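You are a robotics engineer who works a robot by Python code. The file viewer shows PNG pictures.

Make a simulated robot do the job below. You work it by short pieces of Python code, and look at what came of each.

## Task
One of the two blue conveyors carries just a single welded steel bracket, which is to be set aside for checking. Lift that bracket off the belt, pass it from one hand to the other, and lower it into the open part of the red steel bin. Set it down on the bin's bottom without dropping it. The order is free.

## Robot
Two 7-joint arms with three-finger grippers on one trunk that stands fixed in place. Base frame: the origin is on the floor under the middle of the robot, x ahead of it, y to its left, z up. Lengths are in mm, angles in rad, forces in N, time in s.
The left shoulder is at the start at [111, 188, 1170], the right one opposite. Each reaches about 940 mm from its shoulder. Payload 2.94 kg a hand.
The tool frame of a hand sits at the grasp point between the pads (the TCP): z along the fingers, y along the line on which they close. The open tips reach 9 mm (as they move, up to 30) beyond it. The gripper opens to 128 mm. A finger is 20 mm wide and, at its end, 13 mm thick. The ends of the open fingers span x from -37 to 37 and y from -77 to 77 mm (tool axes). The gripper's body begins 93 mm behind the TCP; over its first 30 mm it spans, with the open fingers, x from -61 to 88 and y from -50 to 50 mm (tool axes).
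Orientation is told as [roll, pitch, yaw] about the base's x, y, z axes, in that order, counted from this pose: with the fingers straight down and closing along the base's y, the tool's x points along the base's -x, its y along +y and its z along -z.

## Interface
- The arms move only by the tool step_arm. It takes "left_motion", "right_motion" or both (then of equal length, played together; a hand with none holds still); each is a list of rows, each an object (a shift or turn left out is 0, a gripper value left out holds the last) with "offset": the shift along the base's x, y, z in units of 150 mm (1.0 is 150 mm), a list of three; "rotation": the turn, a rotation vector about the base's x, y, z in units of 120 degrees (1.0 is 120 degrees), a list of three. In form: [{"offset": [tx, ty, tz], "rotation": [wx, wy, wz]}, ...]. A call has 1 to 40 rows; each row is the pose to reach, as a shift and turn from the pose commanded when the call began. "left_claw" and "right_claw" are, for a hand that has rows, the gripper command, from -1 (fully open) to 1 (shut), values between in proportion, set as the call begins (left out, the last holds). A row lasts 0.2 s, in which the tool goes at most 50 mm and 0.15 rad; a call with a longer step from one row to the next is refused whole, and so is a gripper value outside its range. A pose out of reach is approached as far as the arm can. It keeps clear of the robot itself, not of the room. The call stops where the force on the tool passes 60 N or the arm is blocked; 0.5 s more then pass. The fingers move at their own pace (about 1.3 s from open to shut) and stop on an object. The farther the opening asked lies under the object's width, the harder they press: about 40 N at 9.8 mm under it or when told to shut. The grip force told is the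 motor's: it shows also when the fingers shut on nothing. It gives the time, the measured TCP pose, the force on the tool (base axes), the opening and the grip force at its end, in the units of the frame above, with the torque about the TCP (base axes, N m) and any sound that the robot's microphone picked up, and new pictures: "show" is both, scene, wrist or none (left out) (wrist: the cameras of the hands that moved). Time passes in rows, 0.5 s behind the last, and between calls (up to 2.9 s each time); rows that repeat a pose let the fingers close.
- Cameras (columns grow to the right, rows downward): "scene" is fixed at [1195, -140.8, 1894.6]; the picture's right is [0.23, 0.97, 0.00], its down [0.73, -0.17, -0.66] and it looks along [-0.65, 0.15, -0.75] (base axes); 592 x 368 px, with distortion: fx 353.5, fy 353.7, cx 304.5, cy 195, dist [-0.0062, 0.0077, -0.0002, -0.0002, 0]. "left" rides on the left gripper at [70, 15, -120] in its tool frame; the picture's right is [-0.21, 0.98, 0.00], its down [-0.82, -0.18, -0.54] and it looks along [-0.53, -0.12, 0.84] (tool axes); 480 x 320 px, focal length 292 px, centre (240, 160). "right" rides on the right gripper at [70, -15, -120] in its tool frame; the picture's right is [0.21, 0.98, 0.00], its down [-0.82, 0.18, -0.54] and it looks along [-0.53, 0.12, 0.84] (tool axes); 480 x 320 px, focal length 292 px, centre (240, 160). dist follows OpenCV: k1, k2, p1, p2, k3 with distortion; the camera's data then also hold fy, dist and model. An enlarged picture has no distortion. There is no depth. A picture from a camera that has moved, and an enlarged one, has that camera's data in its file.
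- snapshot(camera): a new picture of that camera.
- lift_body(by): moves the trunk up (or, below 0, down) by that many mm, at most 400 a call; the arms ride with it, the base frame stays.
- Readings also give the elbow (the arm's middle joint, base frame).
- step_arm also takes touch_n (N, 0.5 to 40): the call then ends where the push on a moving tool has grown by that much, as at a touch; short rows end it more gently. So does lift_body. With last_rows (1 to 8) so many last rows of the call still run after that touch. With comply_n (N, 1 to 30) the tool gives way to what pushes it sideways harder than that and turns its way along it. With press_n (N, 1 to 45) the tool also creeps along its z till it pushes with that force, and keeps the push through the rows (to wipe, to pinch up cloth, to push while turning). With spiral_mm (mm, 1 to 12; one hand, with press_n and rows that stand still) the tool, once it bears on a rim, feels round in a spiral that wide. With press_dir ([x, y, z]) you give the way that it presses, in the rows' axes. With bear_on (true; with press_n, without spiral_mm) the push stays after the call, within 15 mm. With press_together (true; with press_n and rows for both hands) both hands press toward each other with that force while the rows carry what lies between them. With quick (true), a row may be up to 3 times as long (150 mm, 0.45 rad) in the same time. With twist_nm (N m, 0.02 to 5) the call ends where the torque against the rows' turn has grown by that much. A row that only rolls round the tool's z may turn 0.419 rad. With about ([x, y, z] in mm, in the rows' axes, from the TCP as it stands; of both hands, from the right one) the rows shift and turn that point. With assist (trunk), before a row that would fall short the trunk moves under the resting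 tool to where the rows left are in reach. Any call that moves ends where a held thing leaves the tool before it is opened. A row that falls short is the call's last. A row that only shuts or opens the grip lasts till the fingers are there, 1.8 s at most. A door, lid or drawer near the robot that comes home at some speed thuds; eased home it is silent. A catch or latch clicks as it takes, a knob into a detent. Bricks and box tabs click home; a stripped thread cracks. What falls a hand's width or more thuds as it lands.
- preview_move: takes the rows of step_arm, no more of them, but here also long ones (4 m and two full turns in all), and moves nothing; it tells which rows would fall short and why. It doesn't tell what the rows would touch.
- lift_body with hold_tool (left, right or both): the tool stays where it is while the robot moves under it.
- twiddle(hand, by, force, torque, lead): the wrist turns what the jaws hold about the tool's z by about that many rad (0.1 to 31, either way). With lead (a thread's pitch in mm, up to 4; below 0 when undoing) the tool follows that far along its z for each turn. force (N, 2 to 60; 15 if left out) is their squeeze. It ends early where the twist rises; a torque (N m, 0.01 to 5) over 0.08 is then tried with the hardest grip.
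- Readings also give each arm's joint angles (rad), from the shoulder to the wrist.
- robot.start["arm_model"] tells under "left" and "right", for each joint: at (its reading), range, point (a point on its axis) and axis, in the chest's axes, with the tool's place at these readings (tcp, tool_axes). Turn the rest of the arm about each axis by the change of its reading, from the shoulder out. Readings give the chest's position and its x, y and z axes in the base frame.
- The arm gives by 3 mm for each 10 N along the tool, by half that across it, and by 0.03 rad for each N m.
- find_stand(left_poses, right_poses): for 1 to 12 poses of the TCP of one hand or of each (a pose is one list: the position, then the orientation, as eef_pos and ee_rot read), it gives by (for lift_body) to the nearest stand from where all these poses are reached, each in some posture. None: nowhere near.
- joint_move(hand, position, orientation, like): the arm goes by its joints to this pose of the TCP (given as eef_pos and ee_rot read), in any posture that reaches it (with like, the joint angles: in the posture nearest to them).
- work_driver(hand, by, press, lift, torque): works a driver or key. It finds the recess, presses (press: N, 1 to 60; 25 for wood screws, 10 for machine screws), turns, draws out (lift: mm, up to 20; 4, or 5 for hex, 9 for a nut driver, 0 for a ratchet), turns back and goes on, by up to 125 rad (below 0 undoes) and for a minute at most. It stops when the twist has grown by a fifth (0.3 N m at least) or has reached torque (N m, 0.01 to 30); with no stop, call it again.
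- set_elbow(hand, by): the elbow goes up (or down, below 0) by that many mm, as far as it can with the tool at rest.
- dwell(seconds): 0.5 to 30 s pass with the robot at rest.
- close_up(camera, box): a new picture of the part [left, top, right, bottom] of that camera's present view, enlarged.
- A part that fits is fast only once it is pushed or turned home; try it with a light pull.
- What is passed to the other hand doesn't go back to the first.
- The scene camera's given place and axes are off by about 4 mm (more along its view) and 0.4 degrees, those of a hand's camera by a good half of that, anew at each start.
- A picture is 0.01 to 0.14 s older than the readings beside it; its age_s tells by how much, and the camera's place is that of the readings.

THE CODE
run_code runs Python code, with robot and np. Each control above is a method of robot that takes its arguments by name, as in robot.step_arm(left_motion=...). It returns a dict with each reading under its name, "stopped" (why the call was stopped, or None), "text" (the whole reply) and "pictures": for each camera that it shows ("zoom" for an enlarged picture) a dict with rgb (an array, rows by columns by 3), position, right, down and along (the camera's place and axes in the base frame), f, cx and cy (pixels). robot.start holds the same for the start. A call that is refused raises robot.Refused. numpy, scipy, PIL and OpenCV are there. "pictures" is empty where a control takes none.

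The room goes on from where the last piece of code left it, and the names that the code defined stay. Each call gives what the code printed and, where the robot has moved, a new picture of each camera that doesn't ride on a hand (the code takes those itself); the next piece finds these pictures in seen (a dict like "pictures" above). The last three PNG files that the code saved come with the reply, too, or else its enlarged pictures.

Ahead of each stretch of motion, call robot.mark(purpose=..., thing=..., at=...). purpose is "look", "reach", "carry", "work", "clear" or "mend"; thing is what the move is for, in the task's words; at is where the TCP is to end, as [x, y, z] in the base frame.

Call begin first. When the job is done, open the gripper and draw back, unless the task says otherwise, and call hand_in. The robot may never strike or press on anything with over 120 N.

Request:
begin()

```text
The code runs in /workdir/runs/start0.
t: 0.0
left_eef_pos: [482.8, 72.8, 1182.0]
left_ee_rot: [0.001, 0.0, 0.003]
left_wrist_force: [0.2, 0.4, 0.5]
left_wrist_torque: [0.0, 0.01, 0.0]
left_grip_width: 128.1
left_grasp_force: 0.0
left_joint angles: [2.229, 1.107, -0.923, 1.885, 2.007, -1.976, 1.424]
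left_elbow: [410.6, 368.7, 1274.3]
right_eef_pos: [417.3, -255.1, 1145.5]
right_ee_rot: [0.001, 0.001, 0.0]
right_wrist_force: [-0.7, 0.7, -0.2]
right_wrist_torque: [0.01, 0.01, 0.0]
right_grip_width: 128.1
right_grasp_force: 0.0
right_joint angles: [1.712, 1.649, -0.475, 2.162, -1.047, 1.976, -2.023]
right_elbow: [261.8, -515.1, 1234.3]
trunk travel left (down, up): [-368.0, 179.0]
chest position: [61.1, 0.9, 1161.5]
chest axes: [[0.8572, 0.0, -0.515], [0.0, 1.0, 0.0], [0.515, 0.0, 0.8572]]
at 0 s; pictures: scene
```

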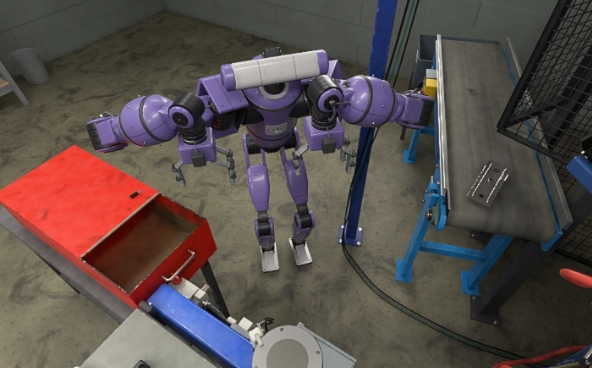

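```python
print(robot.start.keys())
print(robot.start['arm_model'])
from PIL import Image
def save(p,name,scale=1):
    im=Image.fromarray(np.asarray(p['rgb']).astype('uint8'))
    if scale!=1: im=im.resize((int(im.width*scale),int(im.height*scale)),Image.LANCZOS)
    im.save(name)
def info(p): return {k:v for k,v in p.items() if k!='rgb'}
s0=robot.start['pictures']['scene']; print(info(s0))
save(s0,'s0.png',2.5)
z1=robot.close_up(camera='scene',box=[440,150,540,220]); print(z1['text']); z1=z1['pictures']['zoom']; print(info(z1), z1['rgb'].shape)
save(z1,'z1.png')
z2=robot.close_up(camera='scene',box=[60,170,240,320])['pictures']['zoom']; print(info(z2))
save(z2,'z2.png')
```

```text
dict_keys(['stopped', 'text', 't', 'left_eef_pos', 'left_ee_rot', 'left_wrist_force', 'left_wrist_torque', 'left_grip_width', 'left_grasp_force', 'left_joint angles', 'left_elbow', 'right_eef_pos', 'right_ee_rot', 'right_wrist_force', 'right_wrist_torque', 'right_grip_width', 'right_grasp_force', 'right_joint angles', 'right_elbow', 'trunk travel left (down, up)', 'chest position', 'chest axes', 'pictures', 'arm_model'])
{'left': {'at': [2.22809, 1.10619, -0.92241, 1.88461, 2.00643, -1.97554, 1.42436], 'range': [[-1.15192, 2.96706], [-0.40143, 2.56563], [-2.56563, 2.56563], [0.03491, 2.51327], [-2.86234, 2.86234], [-2.00713, 2.00713], [-3.00197, 3.00197]], 'point': [[20.0, 125.6, 0.0], [37.1, 188.3, 33.2], [96.9, 249.9, 100.6], [239.2, 369.6, 277.6], [247.0, 281.2, 345.9], [227.1, 73.6, 439.1], [255.5, 73.5, 392.0]], 'axis': [[0.0, -0.9553, -0.2955], [-0.611, -0.2339, 0.7563], [-0.548, -0.5645, -0.6173], [0.832, -0.2915, -0.472], [0.087, 0.9088, -0.408], [-0.8478, -0.1476, -0.5094], [-0.5151, 0.0008, 0.8571]], 'slides': [False, False, False, False, False, False, False], 'tcp': [349.7, 73.4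, 235.1], 'tool_axes': [[-0.8571, -0.0017, -0.5151], [-0.001, 1.0, -0.0016], [0.5151, -0.0008, -0.8571]]}, 'right': {'at': [1.71269, 1.64899, -0.47543, 2.16299, -1.04702, 1.97589, -2.02249], 'range': [[-1.15192, 2.96706], [-0.40143, 2.56563], [-2.56563, 2.56563], [0.03491, 2.51327], [-2.86234, 2.86234], [-2.00713, 2.00713], [-3.00197, 3.00197]], 'point': [[20.0, -125.6, 0.0], [41.4, -191.3, 23.5], [65.1, -292.1, 58.2], [130.5, -515.5, 166.5], [156.8, -444.0, 248.6], [189.0, -255.3, 373.3], [217.4, -255.2, 326.1]], 'axis': [[0.0, -0.9553, 0.2955], [0.1414, -0.2925, -0.9457], [0.2178, -0.9228, 0.318], [-0.9233, -0.0892, 0.3736], [0.1409, 0.8262, 0.5455], [-0.7712, 0.4371, -0.4628], [0.515, 0.0011, -0.8572]], 'slides': [False, False, False, False, False, False, False], 'tcp': [311.6, -255.0, 169.3], 'tool_axes': [[-0.8572, 0.0008, -0.515], [0.0001, 1.0, 0.0014], [0.515, 0.0011, -0.8572]]}}
{'position': array([1195. , -140.8, 1894.6]), 'right': array([0.2289, 0.9734, 0.    ]), 'down': array([ 0.7281, -0.1712, -0.6637]), 'along': array([-0.6461,  0.1519, -0.748 ]), 'f': 353.5, 'cx': 304.5, 'cy': 195.0, 'fy': 353.7, 'dist': array([-0.0062,  0.0077, -0.0002, -0.0002,  0.    ]), 'model': 'radial', 'age_s': 0.026}
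5.32 times; it has an f, cx and cy of its own
{'position': array([1195. , -140.8, 1894.6]), 'right': array([0.2289, 0.9734, 0.    ]), 'down': array([ 0.7281, -0.1712, -0.6637]), 'along': array([-0.6461,  0.1519, -0.748 ]), 'f': 1882.1, 'cx': -693.0, 'cy': 239.7, 'age_s': 0.026} (373, 592, 3)
{'position': array([1195. , -140.8, 1894.6]), 'right': array([0.2289, 0.9734, 0.    ]), 'down': array([ 0.7281, -0.1712, -0.6637]), 'along': array([-0.6461,  0.1519, -0.748 ]), 'f': 879.5, 'cx': 680.5, 'cy': 62.0, 'age_s': 0.026}
at 0 s; pictures: s0.png, z1.png, z2.png
```

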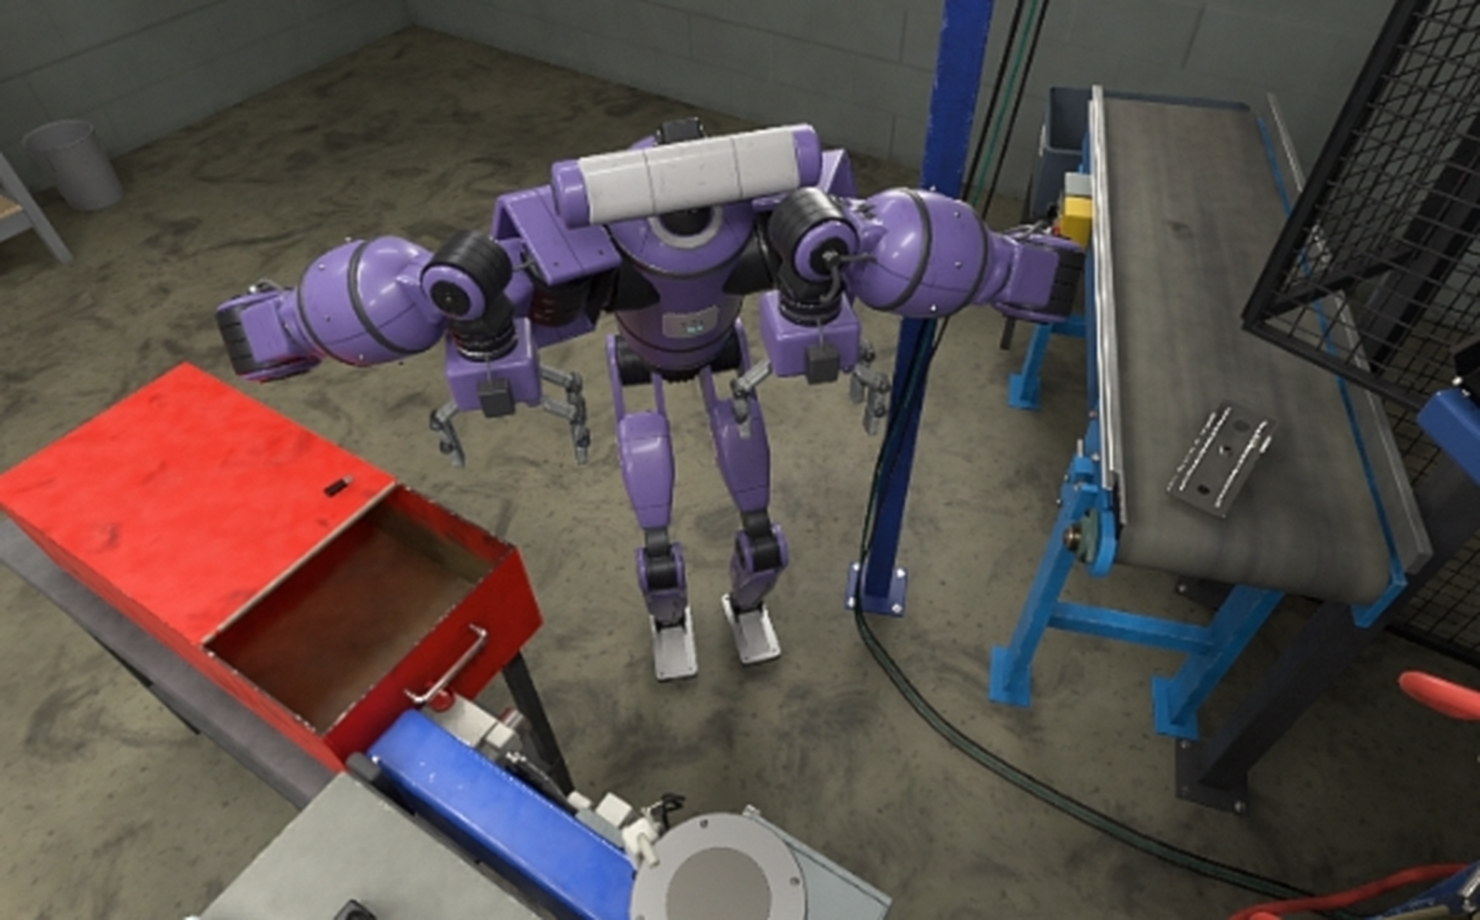

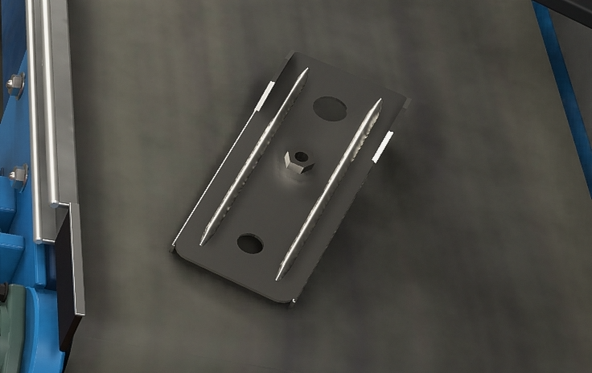

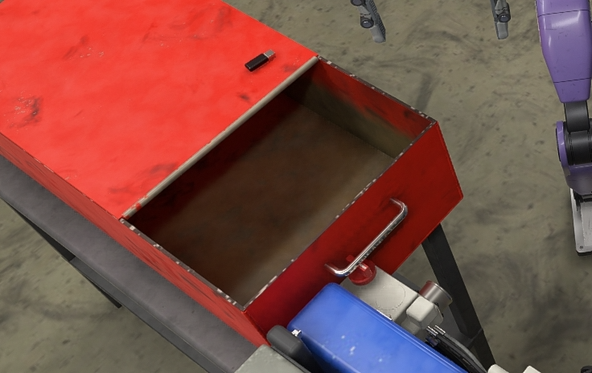

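```python
l0=robot.snapshot(camera='left')['pictures']['left']; r0=robot.snapshot(camera='right')['pictures']['right']
print(info(l0),info(r0))
save(l0,'l0.png',2); save(r0,'r0.png',2)
z1=robot.close_up(camera='scene',box=[459,155,519,213])['pictures']['zoom']; print(info(z1), z1['rgb'].shape)
save(z1,'z1.png',2.5)
```

```text
{'position': array([ 413.3,   88. , 1302. ]), 'right': array([2.138e-01, 9.769e-01, 9.000e-04]), 'down': array([ 0.8222, -0.1804,  0.5398]), 'along': array([ 0.5276, -0.1147, -0.8417]), 'f': 291.7, 'cx': 240.0, 'cy': 160.0, 'age_s': 0.044} {'position': array([ 345.9, -271.5, 1264.6]), 'right': array([-0.2135,  0.977 ,  0.0012]), 'down': array([0.821 , 0.1789, 0.5422]), 'along': array([ 0.5295,  0.1167, -0.8403]), 'f': 291.7, 'cx': 240.0, 'cy': 160.0, 'age_s': 0.036}
{'position': array([1195. , -140.8, 1894.6]), 'right': array([0.2289, 0.9734, 0.    ]), 'down': array([ 0.7281, -0.1712, -0.6637]), 'along': array([-0.6461,  0.1519, -0.748 ]), 'f': 2271.6, 'cx': -891.2, 'cy': 257.2, 'age_s': 0.026} (373, 592, 3)
at 0 s; pictures: l0.png, r0.png, z1.png
```

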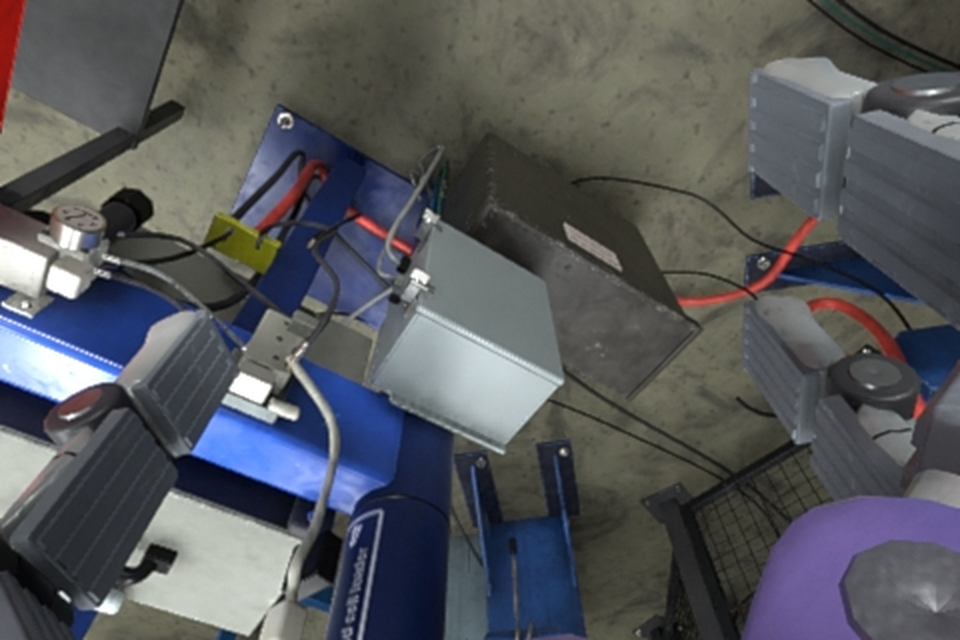

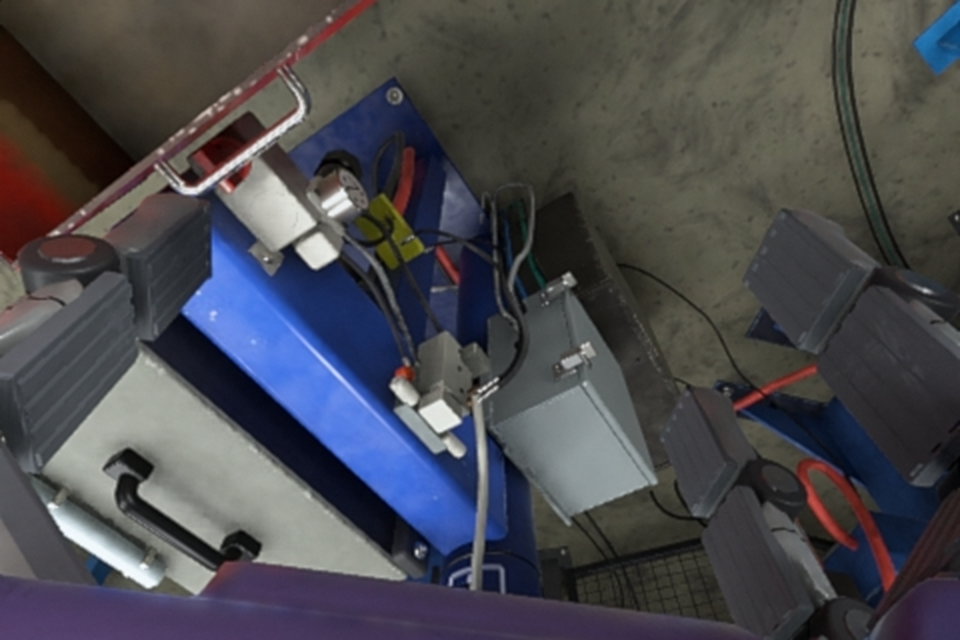

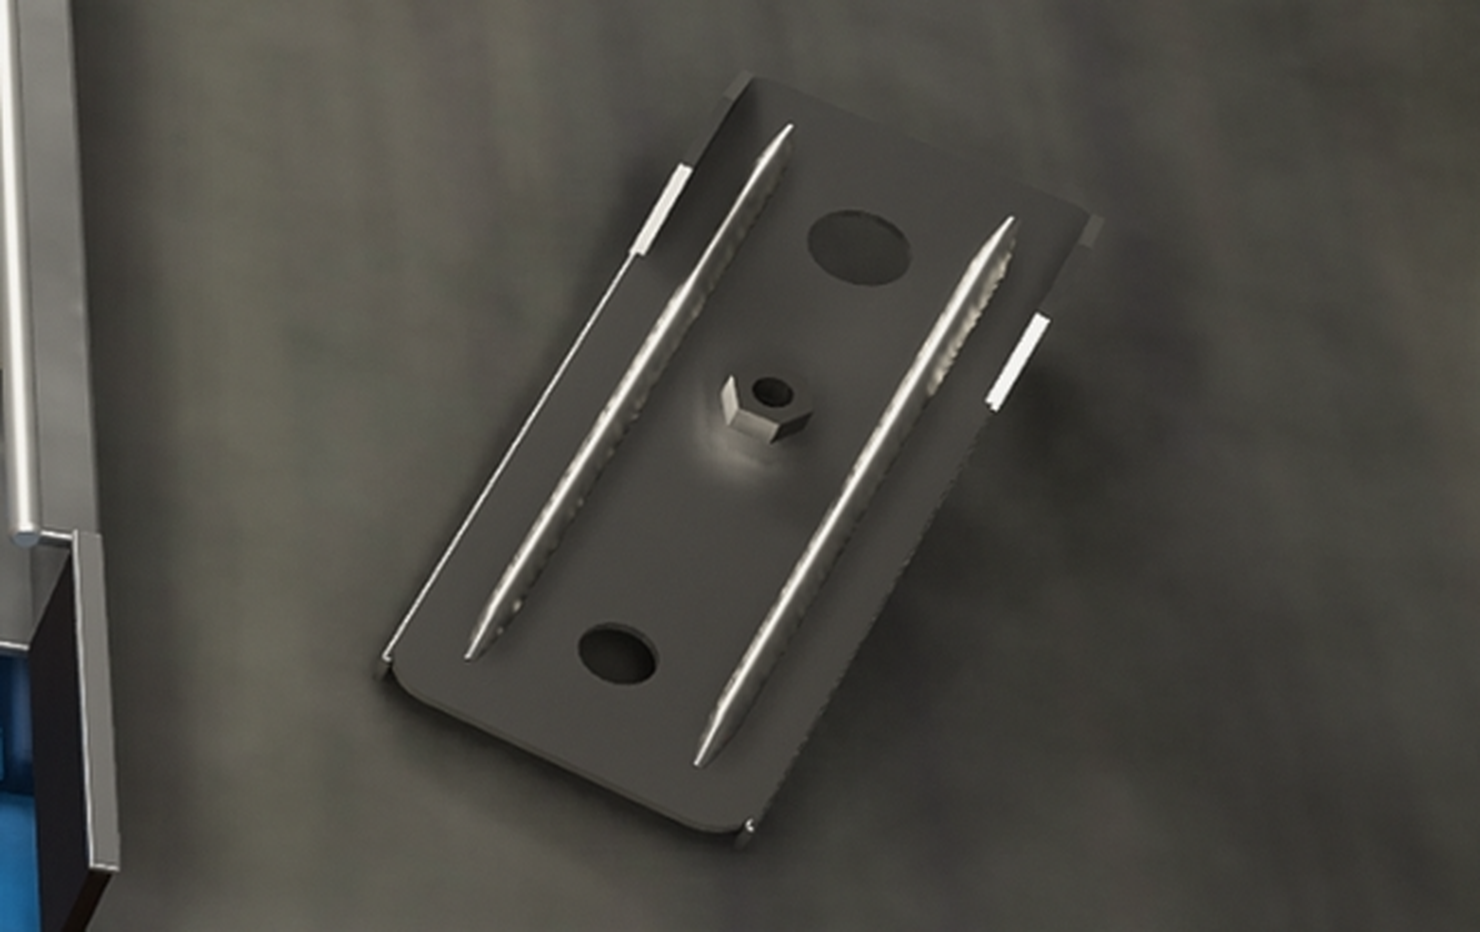

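```python
import cv2
def ray(p,u,v):
    x=(u-p['cx'])/p['f']; y=(v-p['cy'])/p.get('fy',p['f'])
    if 'dist' in p and p['dist'] is not None:
        K=np.array([[p['f'],0,p['cx']],[0,p['fy'],p['cy']],[0,0,1]])
        x,y=cv2.undistortPoints(np.array([[[u,v]]],float),K,np.array(p['dist']))[0,0]
    d=np.array(p['right'])*x+np.array(p['down'])*y+np.array(p['along'])
    return np.array(p['position']),d/np.linalg.norm(d)
def onz(p,u,v,z):
    o,d=ray(p,u,v); return o+d*(z-o[2])/d[2]
def proj(p,P):
    q=np.array(P,float)-p['position']; z=q@p['along']
    return np.array([p['cx']+p['f']*(q@p['right'])/z,p['cy']+p.get('fy',p['f'])*(q@p['down'])/z])
def tri(*obs):
    A=np.zeros((3,3));b=np.zeros(3);rs=[]
    for p,u,v in obs:
        o,d=ray(p,u,v);M=np.eye(3)-np.outer(d,d);A+=M;b+=M@o;rs.append((o,M))
    X=np.linalg.solve(A,b)
    return X,[round(float(np.linalg.norm(M@(X-o))),1) for o,M in rs]
np.set_printoptions(precision=3,suppress=True)
z3=robot.close_up(camera='scene',box=[385,165,580,305])['pictures']['zoom']; print(info(z3))
save(z3,'z3.png',2.5)
save(z2,'z2.png',2.5)
z4=robot.close_up(camera='scene',box=[380,0,592,200])['pictures']['zoom']; print(info(z4))
save(z4,'z4.png',2.5)
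```

```text
{'position': array([1195. , -140.8, 1894.6]), 'right': array([0.229, 0.973, 0.   ]), 'down': array([ 0.728, -0.171, -0.664]), 'along': array([-0.646,  0.152, -0.748]), 'f': 941.7, 'cx': -178.7, 'cy': 79.7, 'age_s': 0.026}
{'position': array([1195. , -140.8, 1894.6]), 'right': array([0.229, 0.973, 0.   ]), 'down': array([ 0.728, -0.171, -0.664]), 'along': array([-0.646,  0.152, -0.748]), 'f': 659.2, 'cx': 10.9, 'cy': 363.6, 'age_s': 0.026}
at 0 s; pictures: z3.png, z2.png, z4.png
```

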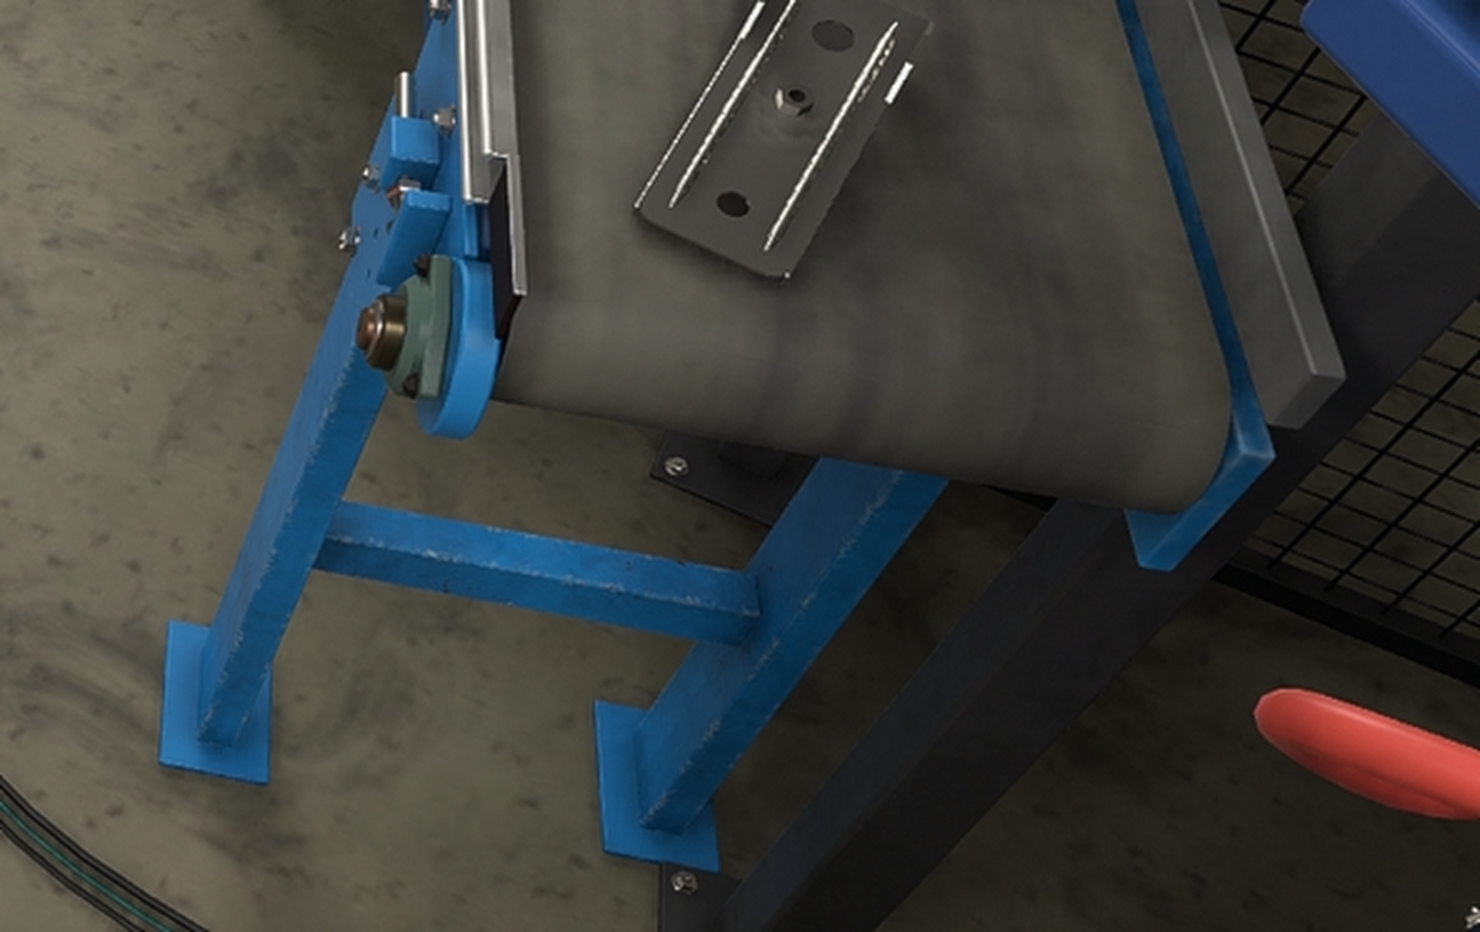

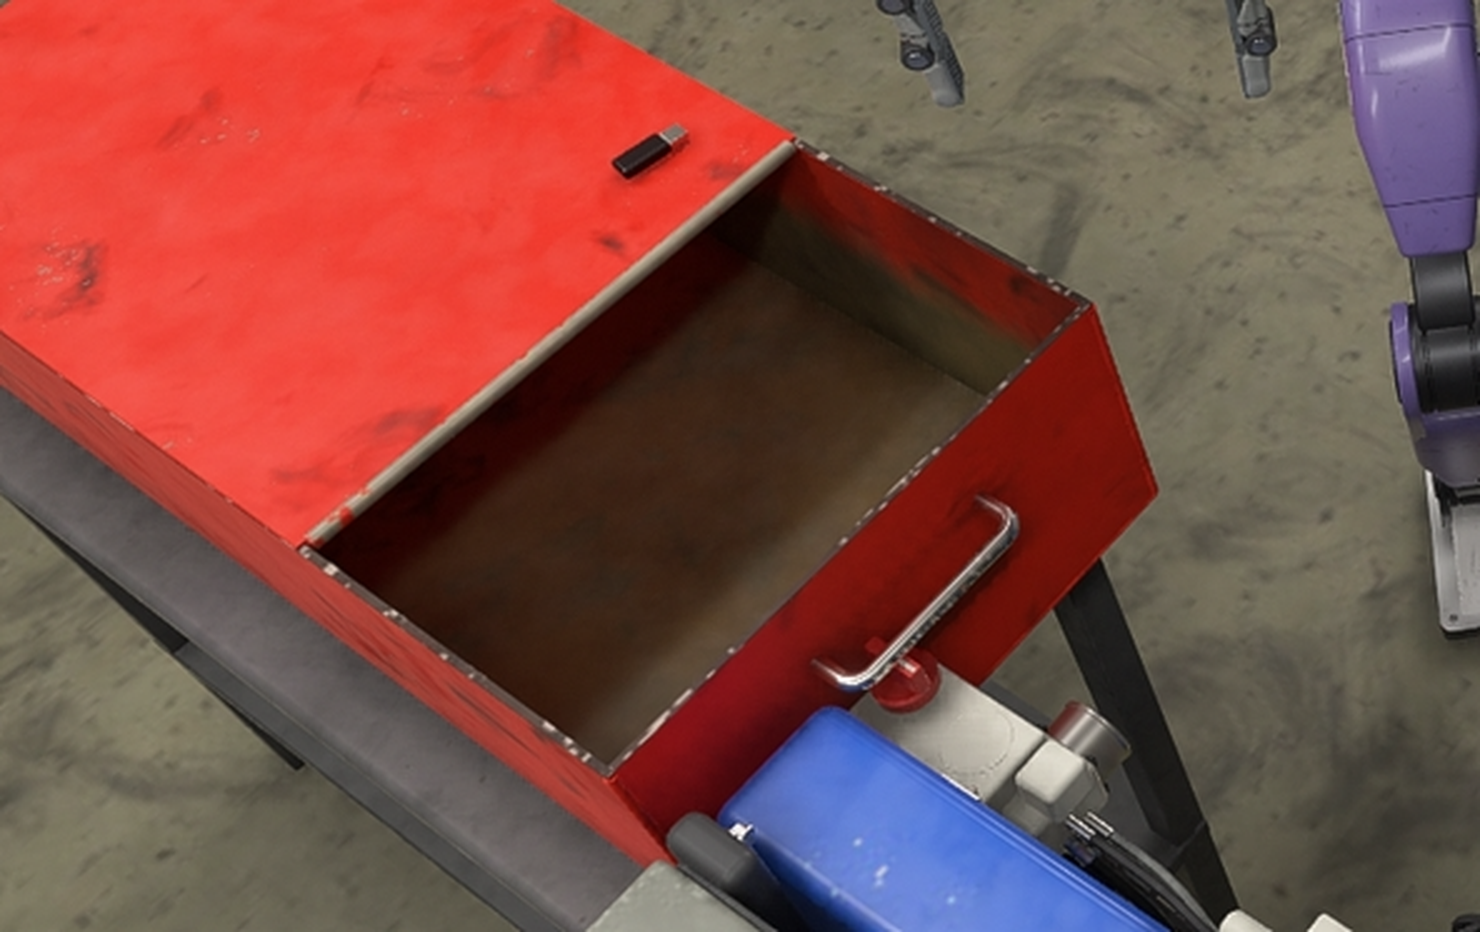

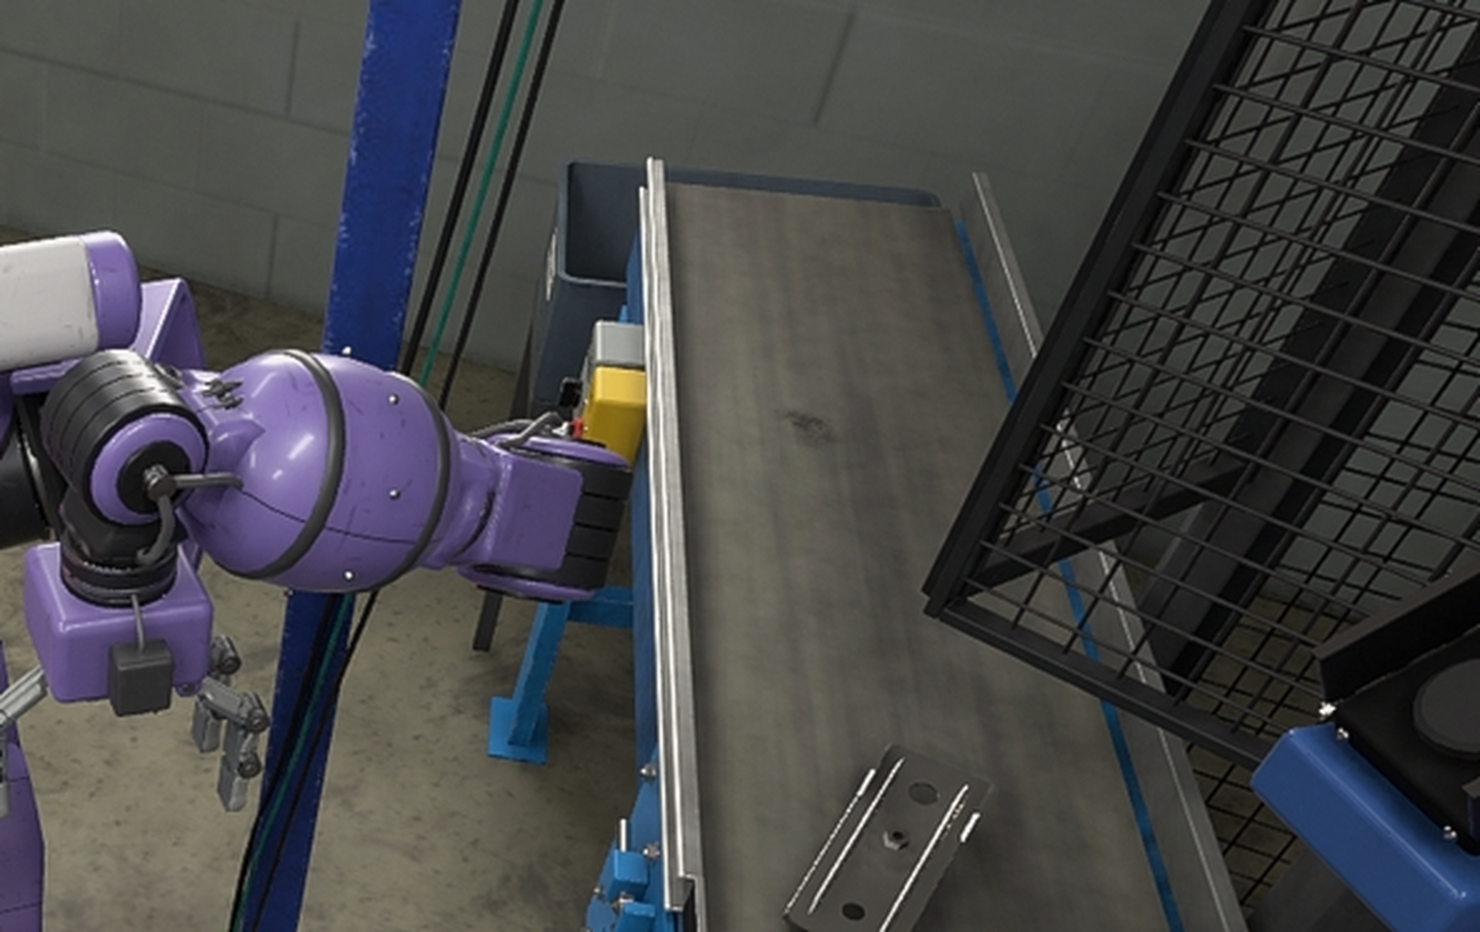

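```python
k=2.5
for n,(u,v) in dict(LLo=(197,738),LLi=(235,745),RLi=(641,823),RLo=(680,833),far1=(507,744),far2=(531,747)).items():
    p=z4 if n.startswith('far') else z3
    print(n,onz(p,u/k,v/k,8))
for z in (700,750,800,850,900,950):
    print(z,'beltL',onz(z3,526/k,270/k,z),onz(z4,668/k,185/k,z),'beltR',onz(z3,1215/k,340/k,z),onz(z4,950/k,212/k,z))
print('post',onz(s0,875/k,595/k,0),'dark post',onz(s0,1212/k,775/k,0),onz(z3,755/k,465/k,0))
# bin handle
print(tri((z2,982/k,503/k),(r0,283/2,68/2)), tri((z2,818/k,667/k),(r0,160/2,165/2)))
for z in (850,900,950,1000):
    print(z,[onz(z2,u/k,v/k,z)[:2] for u,v in [(795,141),(1090,303),(610,773),(302,548)]])
```

```text
LLo [320.992 653.543   8.   ]
LLi [335.162 683.607   8.   ]
RLi [485.502 995.205   8.   ]
RLo [ 501.677 1023.098    8.   ]
far1 [-610.809 1111.512    8.   ]
far2 [-594.74  1147.605    8.   ]
700 beltL [371.103 713.14  700.   ] [-1100.306  1444.174   700.   ] beltR [ 526.175 1116.073  700.   ] [-916.27 1825.93  700.  ]
750 beltL [405.587 677.398 750.   ] [-1004.236  1377.835   750.   ] beltR [ 554.169 1063.466  750.   ] [-827.903 1743.612  750.   ]
800 beltL [440.071 641.657 800.   ] [-908.166 1311.496  800.   ] beltR [ 582.163 1010.86   800.   ] [-739.535 1661.295  800.   ]
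850 beltL [474.556 605.915 850.   ] [-812.096 1245.157  850.   ] beltR [610.156 958.253 850.   ] [-651.168 1578.977  850.   ]
900 beltL [509.04  570.173 900.   ] [-716.026 1178.818  900.   ] beltR [638.15  905.647 900.   ] [-562.801 1496.66   900.   ]
950 beltL [543.524 534.432 950.   ] [-619.956 1112.479  950.   ] beltR [666.144 853.041 950.   ] [-474.434 1414.342  950.   ]
post [-12.295 445.405   0.   ] dark post [ 621.237 1025.351    0.   ] [ 165.721 1308.392    0.   ]
(array([ 443.916, -383.729,  837.812]), [3.0, 3.0]) (array([ 530.199, -469.341,  840.797]), [2.7, 2.7])
850 [array([ 148.565, -489.404]), array([ 324.285, -312.416]), array([ 574.577, -564.792]), array([ 397.498, -741.258])]
900 [array([ 198.653, -472.718]), array([ 365.962, -304.202]), array([ 604.274, -544.498]), array([ 435.67 , -712.517])]
950 [array([ 248.74 , -456.032]), array([ 407.639, -295.987]), array([ 633.97 , -524.203]), array([ 473.843, -683.776])]
1000 [array([ 298.828, -439.346]), array([ 449.316, -287.773]), array([ 663.667, -503.909]), array([ 512.016, -655.035])]
at 0 s; pictures: none, as the robot has not moved
```

```python
for z in (850,880):
    P={n:onz(z1,u/k,v/k,z) for n,(u,v) in dict(nl=(380,678),nr=(745,845),fl=(742,72),fr=(1100,215),h1=(618,653),h2=(859,248),nut=(765,415)).items()}
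    print(z,P)
    print(np.linalg.norm(P['nl']-P['nr']),np.linalg.norm(P['fl']-P['fr']),np.linalg.norm(P['nl']-P['fl']),np.linalg.norm(P['nr']-P['fr']), np.degrees(np.arctan2(*(P['h2']-P['h1'])[[1,0]])))
for z in (900,1000,1100,1200,1300,1400):
    print(z,onz(z4,930/k,612/k,z),onz(z4,1255/k,770/k,z))
z5=robot.close_up(camera='scene',box=[470,90,592,260])['pictures']['zoom']; print(info(z5))
save(z5,'z5.png',2.5)
z6=robot.close_up(camera='scene',box=[440,200,592,368])['pictures']['zoom']; print(info(z6))
save(z6,'z6.png',2.5)
a=np.asarray(z1['rgb']).astype(float); a=np.clip((a-30)*3,0,255)
Image.fromarray(a.astype('uint8')).resize((1480,932),Image.LANCZOS).save('z1e.png')
```

```text
850 {'nl': array([449.849, 689.592, 850.   ]), 'nr': array([517.599, 746.469, 850.   ]), 'fl': array([275.626, 899.068, 850.   ]), 'fr': array([346.674, 959.553, 850.   ]), 'h1': array([455.849, 750.762, 850.   ]), 'h2': array([343.175, 890.544, 850.   ]), 'nut': array([391.741, 832.017, 850.   ])}
88.45998038082097 93.30700218875022 272.4584690384982 273.1675216097713 128.87142750400278
880 {'nl': array([471.249, 665.744, 880.   ]), 'nr': array([537.054, 720.987, 880.   ]), 'fl': array([302.03 , 869.204, 880.   ]), 'fr': array([371.037, 927.952, 880.   ]), 'h1': array([477.077, 725.157, 880.   ]), 'h2': array([367.639, 860.924, 880.   ]), 'nut': array([414.81 , 804.079, 880.   ])}
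85.91948697528349 90.62730654863672 264.6336996807011 265.3223888811735 128.87142750400278
900 [163.141 992.417 900.   ] [ 423.227 1140.524  900.   ]
1000 [ 266.888  878.48  1000.   ] [ 500.824 1011.696 1000.   ]
1100 [ 370.634  764.543 1100.   ] [ 578.42   882.868 1100.   ]
1200 [ 474.38   650.606 1200.   ] [ 656.016  754.04  1200.   ]
1300 [ 578.126  536.669 1300.   ] [ 733.612  625.212 1300.   ]
1400 [ 681.872  422.732 1400.   ] [ 811.209  496.384 1400.   ]
{'position': array([1195. , -140.8, 1894.6]), 'right': array([0.229, 0.973, 0.   ]), 'down': array([ 0.728, -0.171, -0.664]), 'along': array([-0.646,  0.152, -0.748]), 'f': 775.3, 'cx': -91.4, 'cy': 230.3, 'age_s': 0.026}
{'position': array([1195. , -140.8, 1894.6]), 'right': array([0.229, 0.973, 0.   ]), 'down': array([ 0.728, -0.171, -0.664]), 'along': array([-0.646,  0.152, -0.748]), 'f': 784.3, 'cx': -99.3, 'cy': -11.2, 'age_s': 0.026}
at 0 s; pictures: z5.png, z6.png, z1e.png
```

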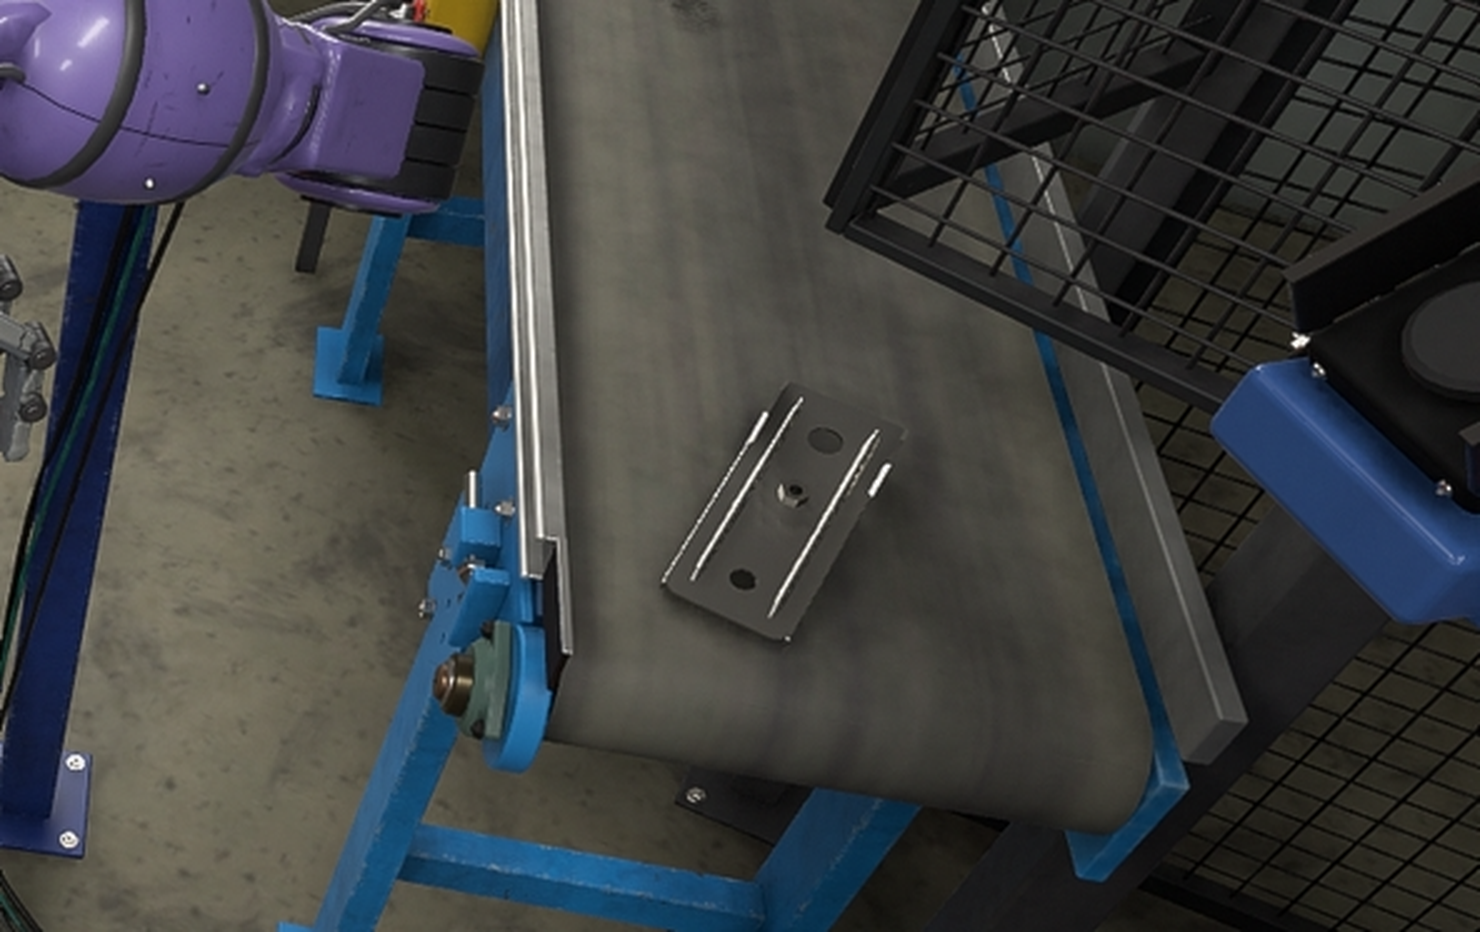

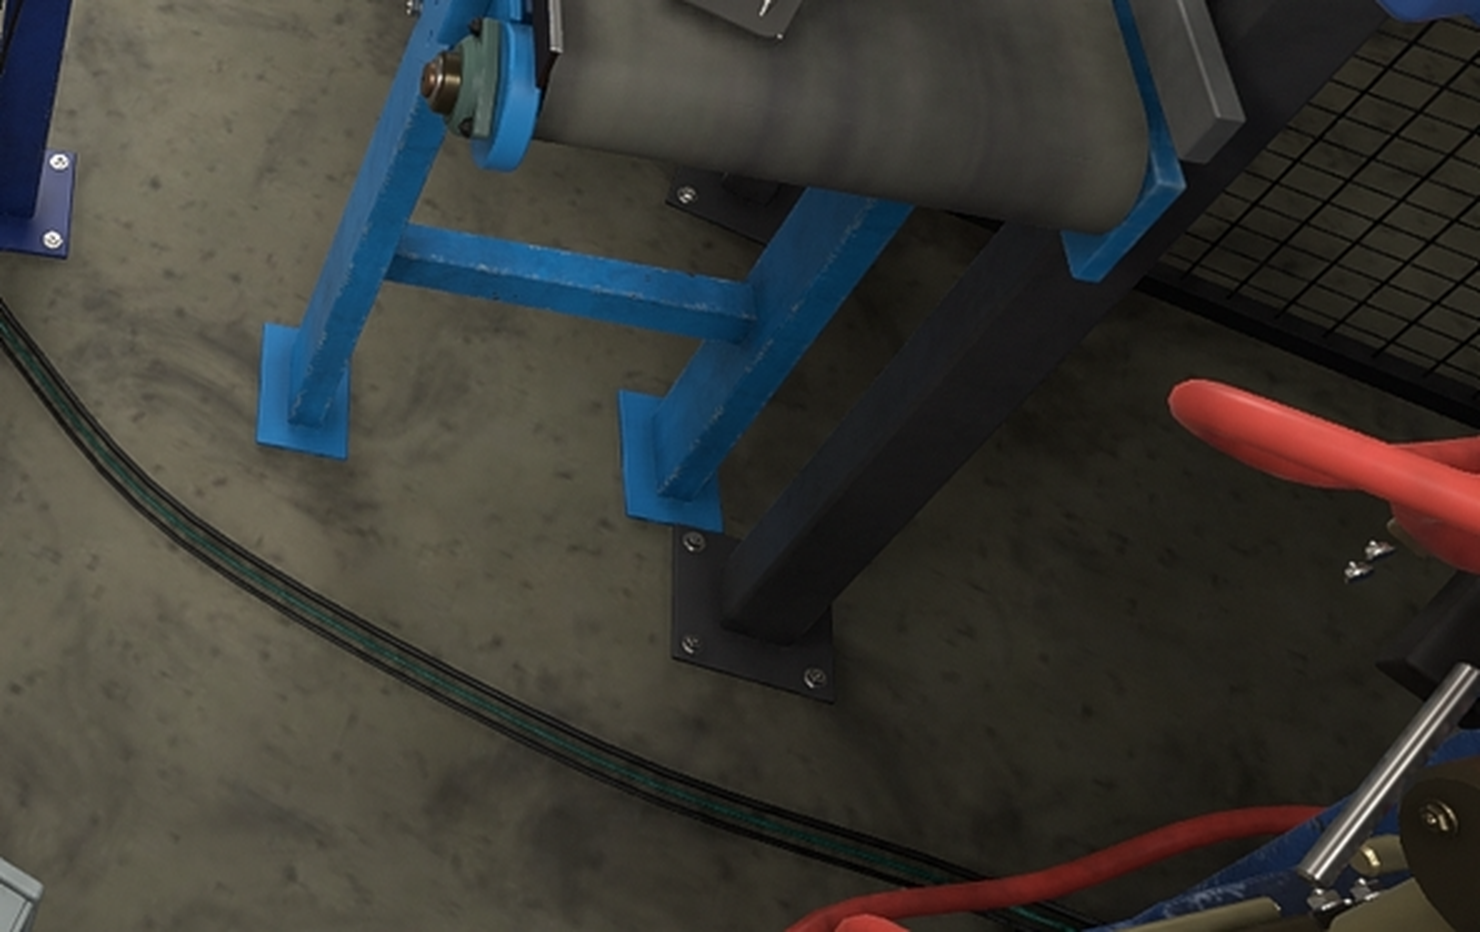

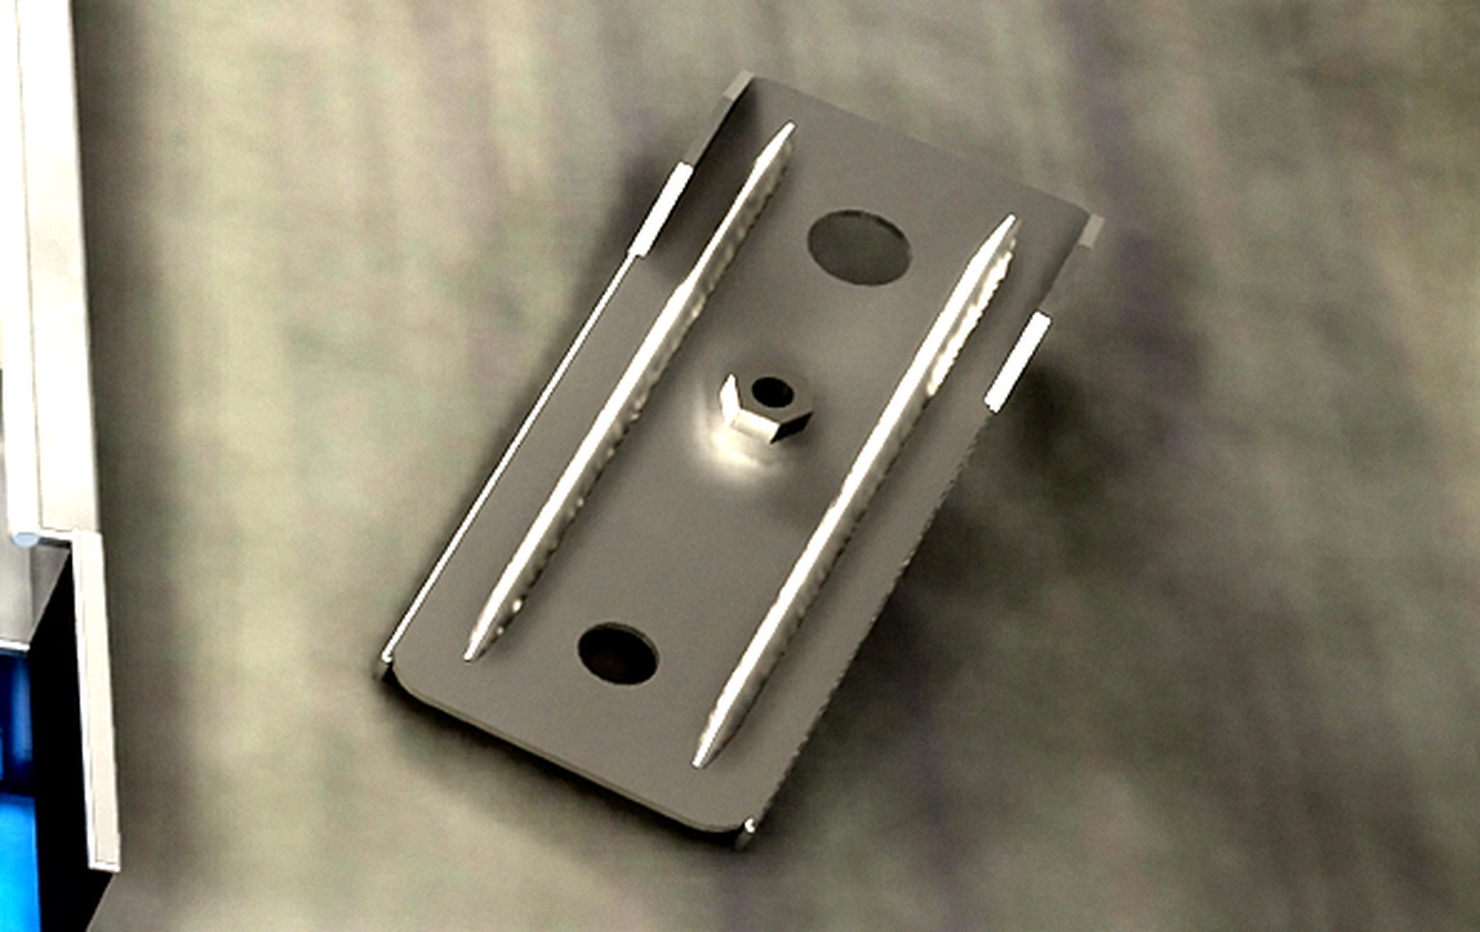

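```python
z7=robot.close_up(camera='scene',box=[490,95,592,165])['pictures']['zoom']; print(info(z7))
z8=robot.close_up(camera='scene',box=[490,0,592,110])['pictures']['zoom']; print(info(z8))
z9=robot.close_up(camera='scene',box=[492,205,592,275])['pictures']['zoom']; print(info(z9))
def enh(p,name,g=0.55,s=2.5):
    a=(np.asarray(p['rgb'])/255.)**g*255
    im=Image.fromarray(a.astype('uint8')); im.resize((int(im.width*s),int(im.height*s)),Image.LANCZOS).save(name)
enh(z7,'z7.png');enh(z8,'z8.png');enh(z9,'z9.png')
```

```text
{'position': array([1195. , -140.8, 1894.6]), 'right': array([0.229, 0.973, 0.   ]), 'down': array([ 0.728, -0.171, -0.664]), 'along': array([-0.646,  0.152, -0.748]), 'f': 1882.1, 'cx': -964.6, 'cy': 532.7, 'age_s': 0.026}
{'position': array([1195. , -140.8, 1894.6]), 'right': array([0.229, 0.973, 0.   ]), 'down': array([ 0.728, -0.171, -0.664]), 'along': array([-0.646,  0.152, -0.748]), 'f': 1197.8, 'cx': -463.8, 'cy': 660.8, 'age_s': 0.026}
{'position': array([1195. , -140.8, 1894.6]), 'right': array([0.229, 0.973, 0.   ]), 'down': array([ 0.728, -0.171, -0.664]), 'along': array([-0.646,  0.152, -0.748]), 'f': 1882.1, 'cx': -970.2, 'cy': -53.3, 'age_s': 0.026}
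at 0 s; pictures: z7.png, z8.png, z9.png
```

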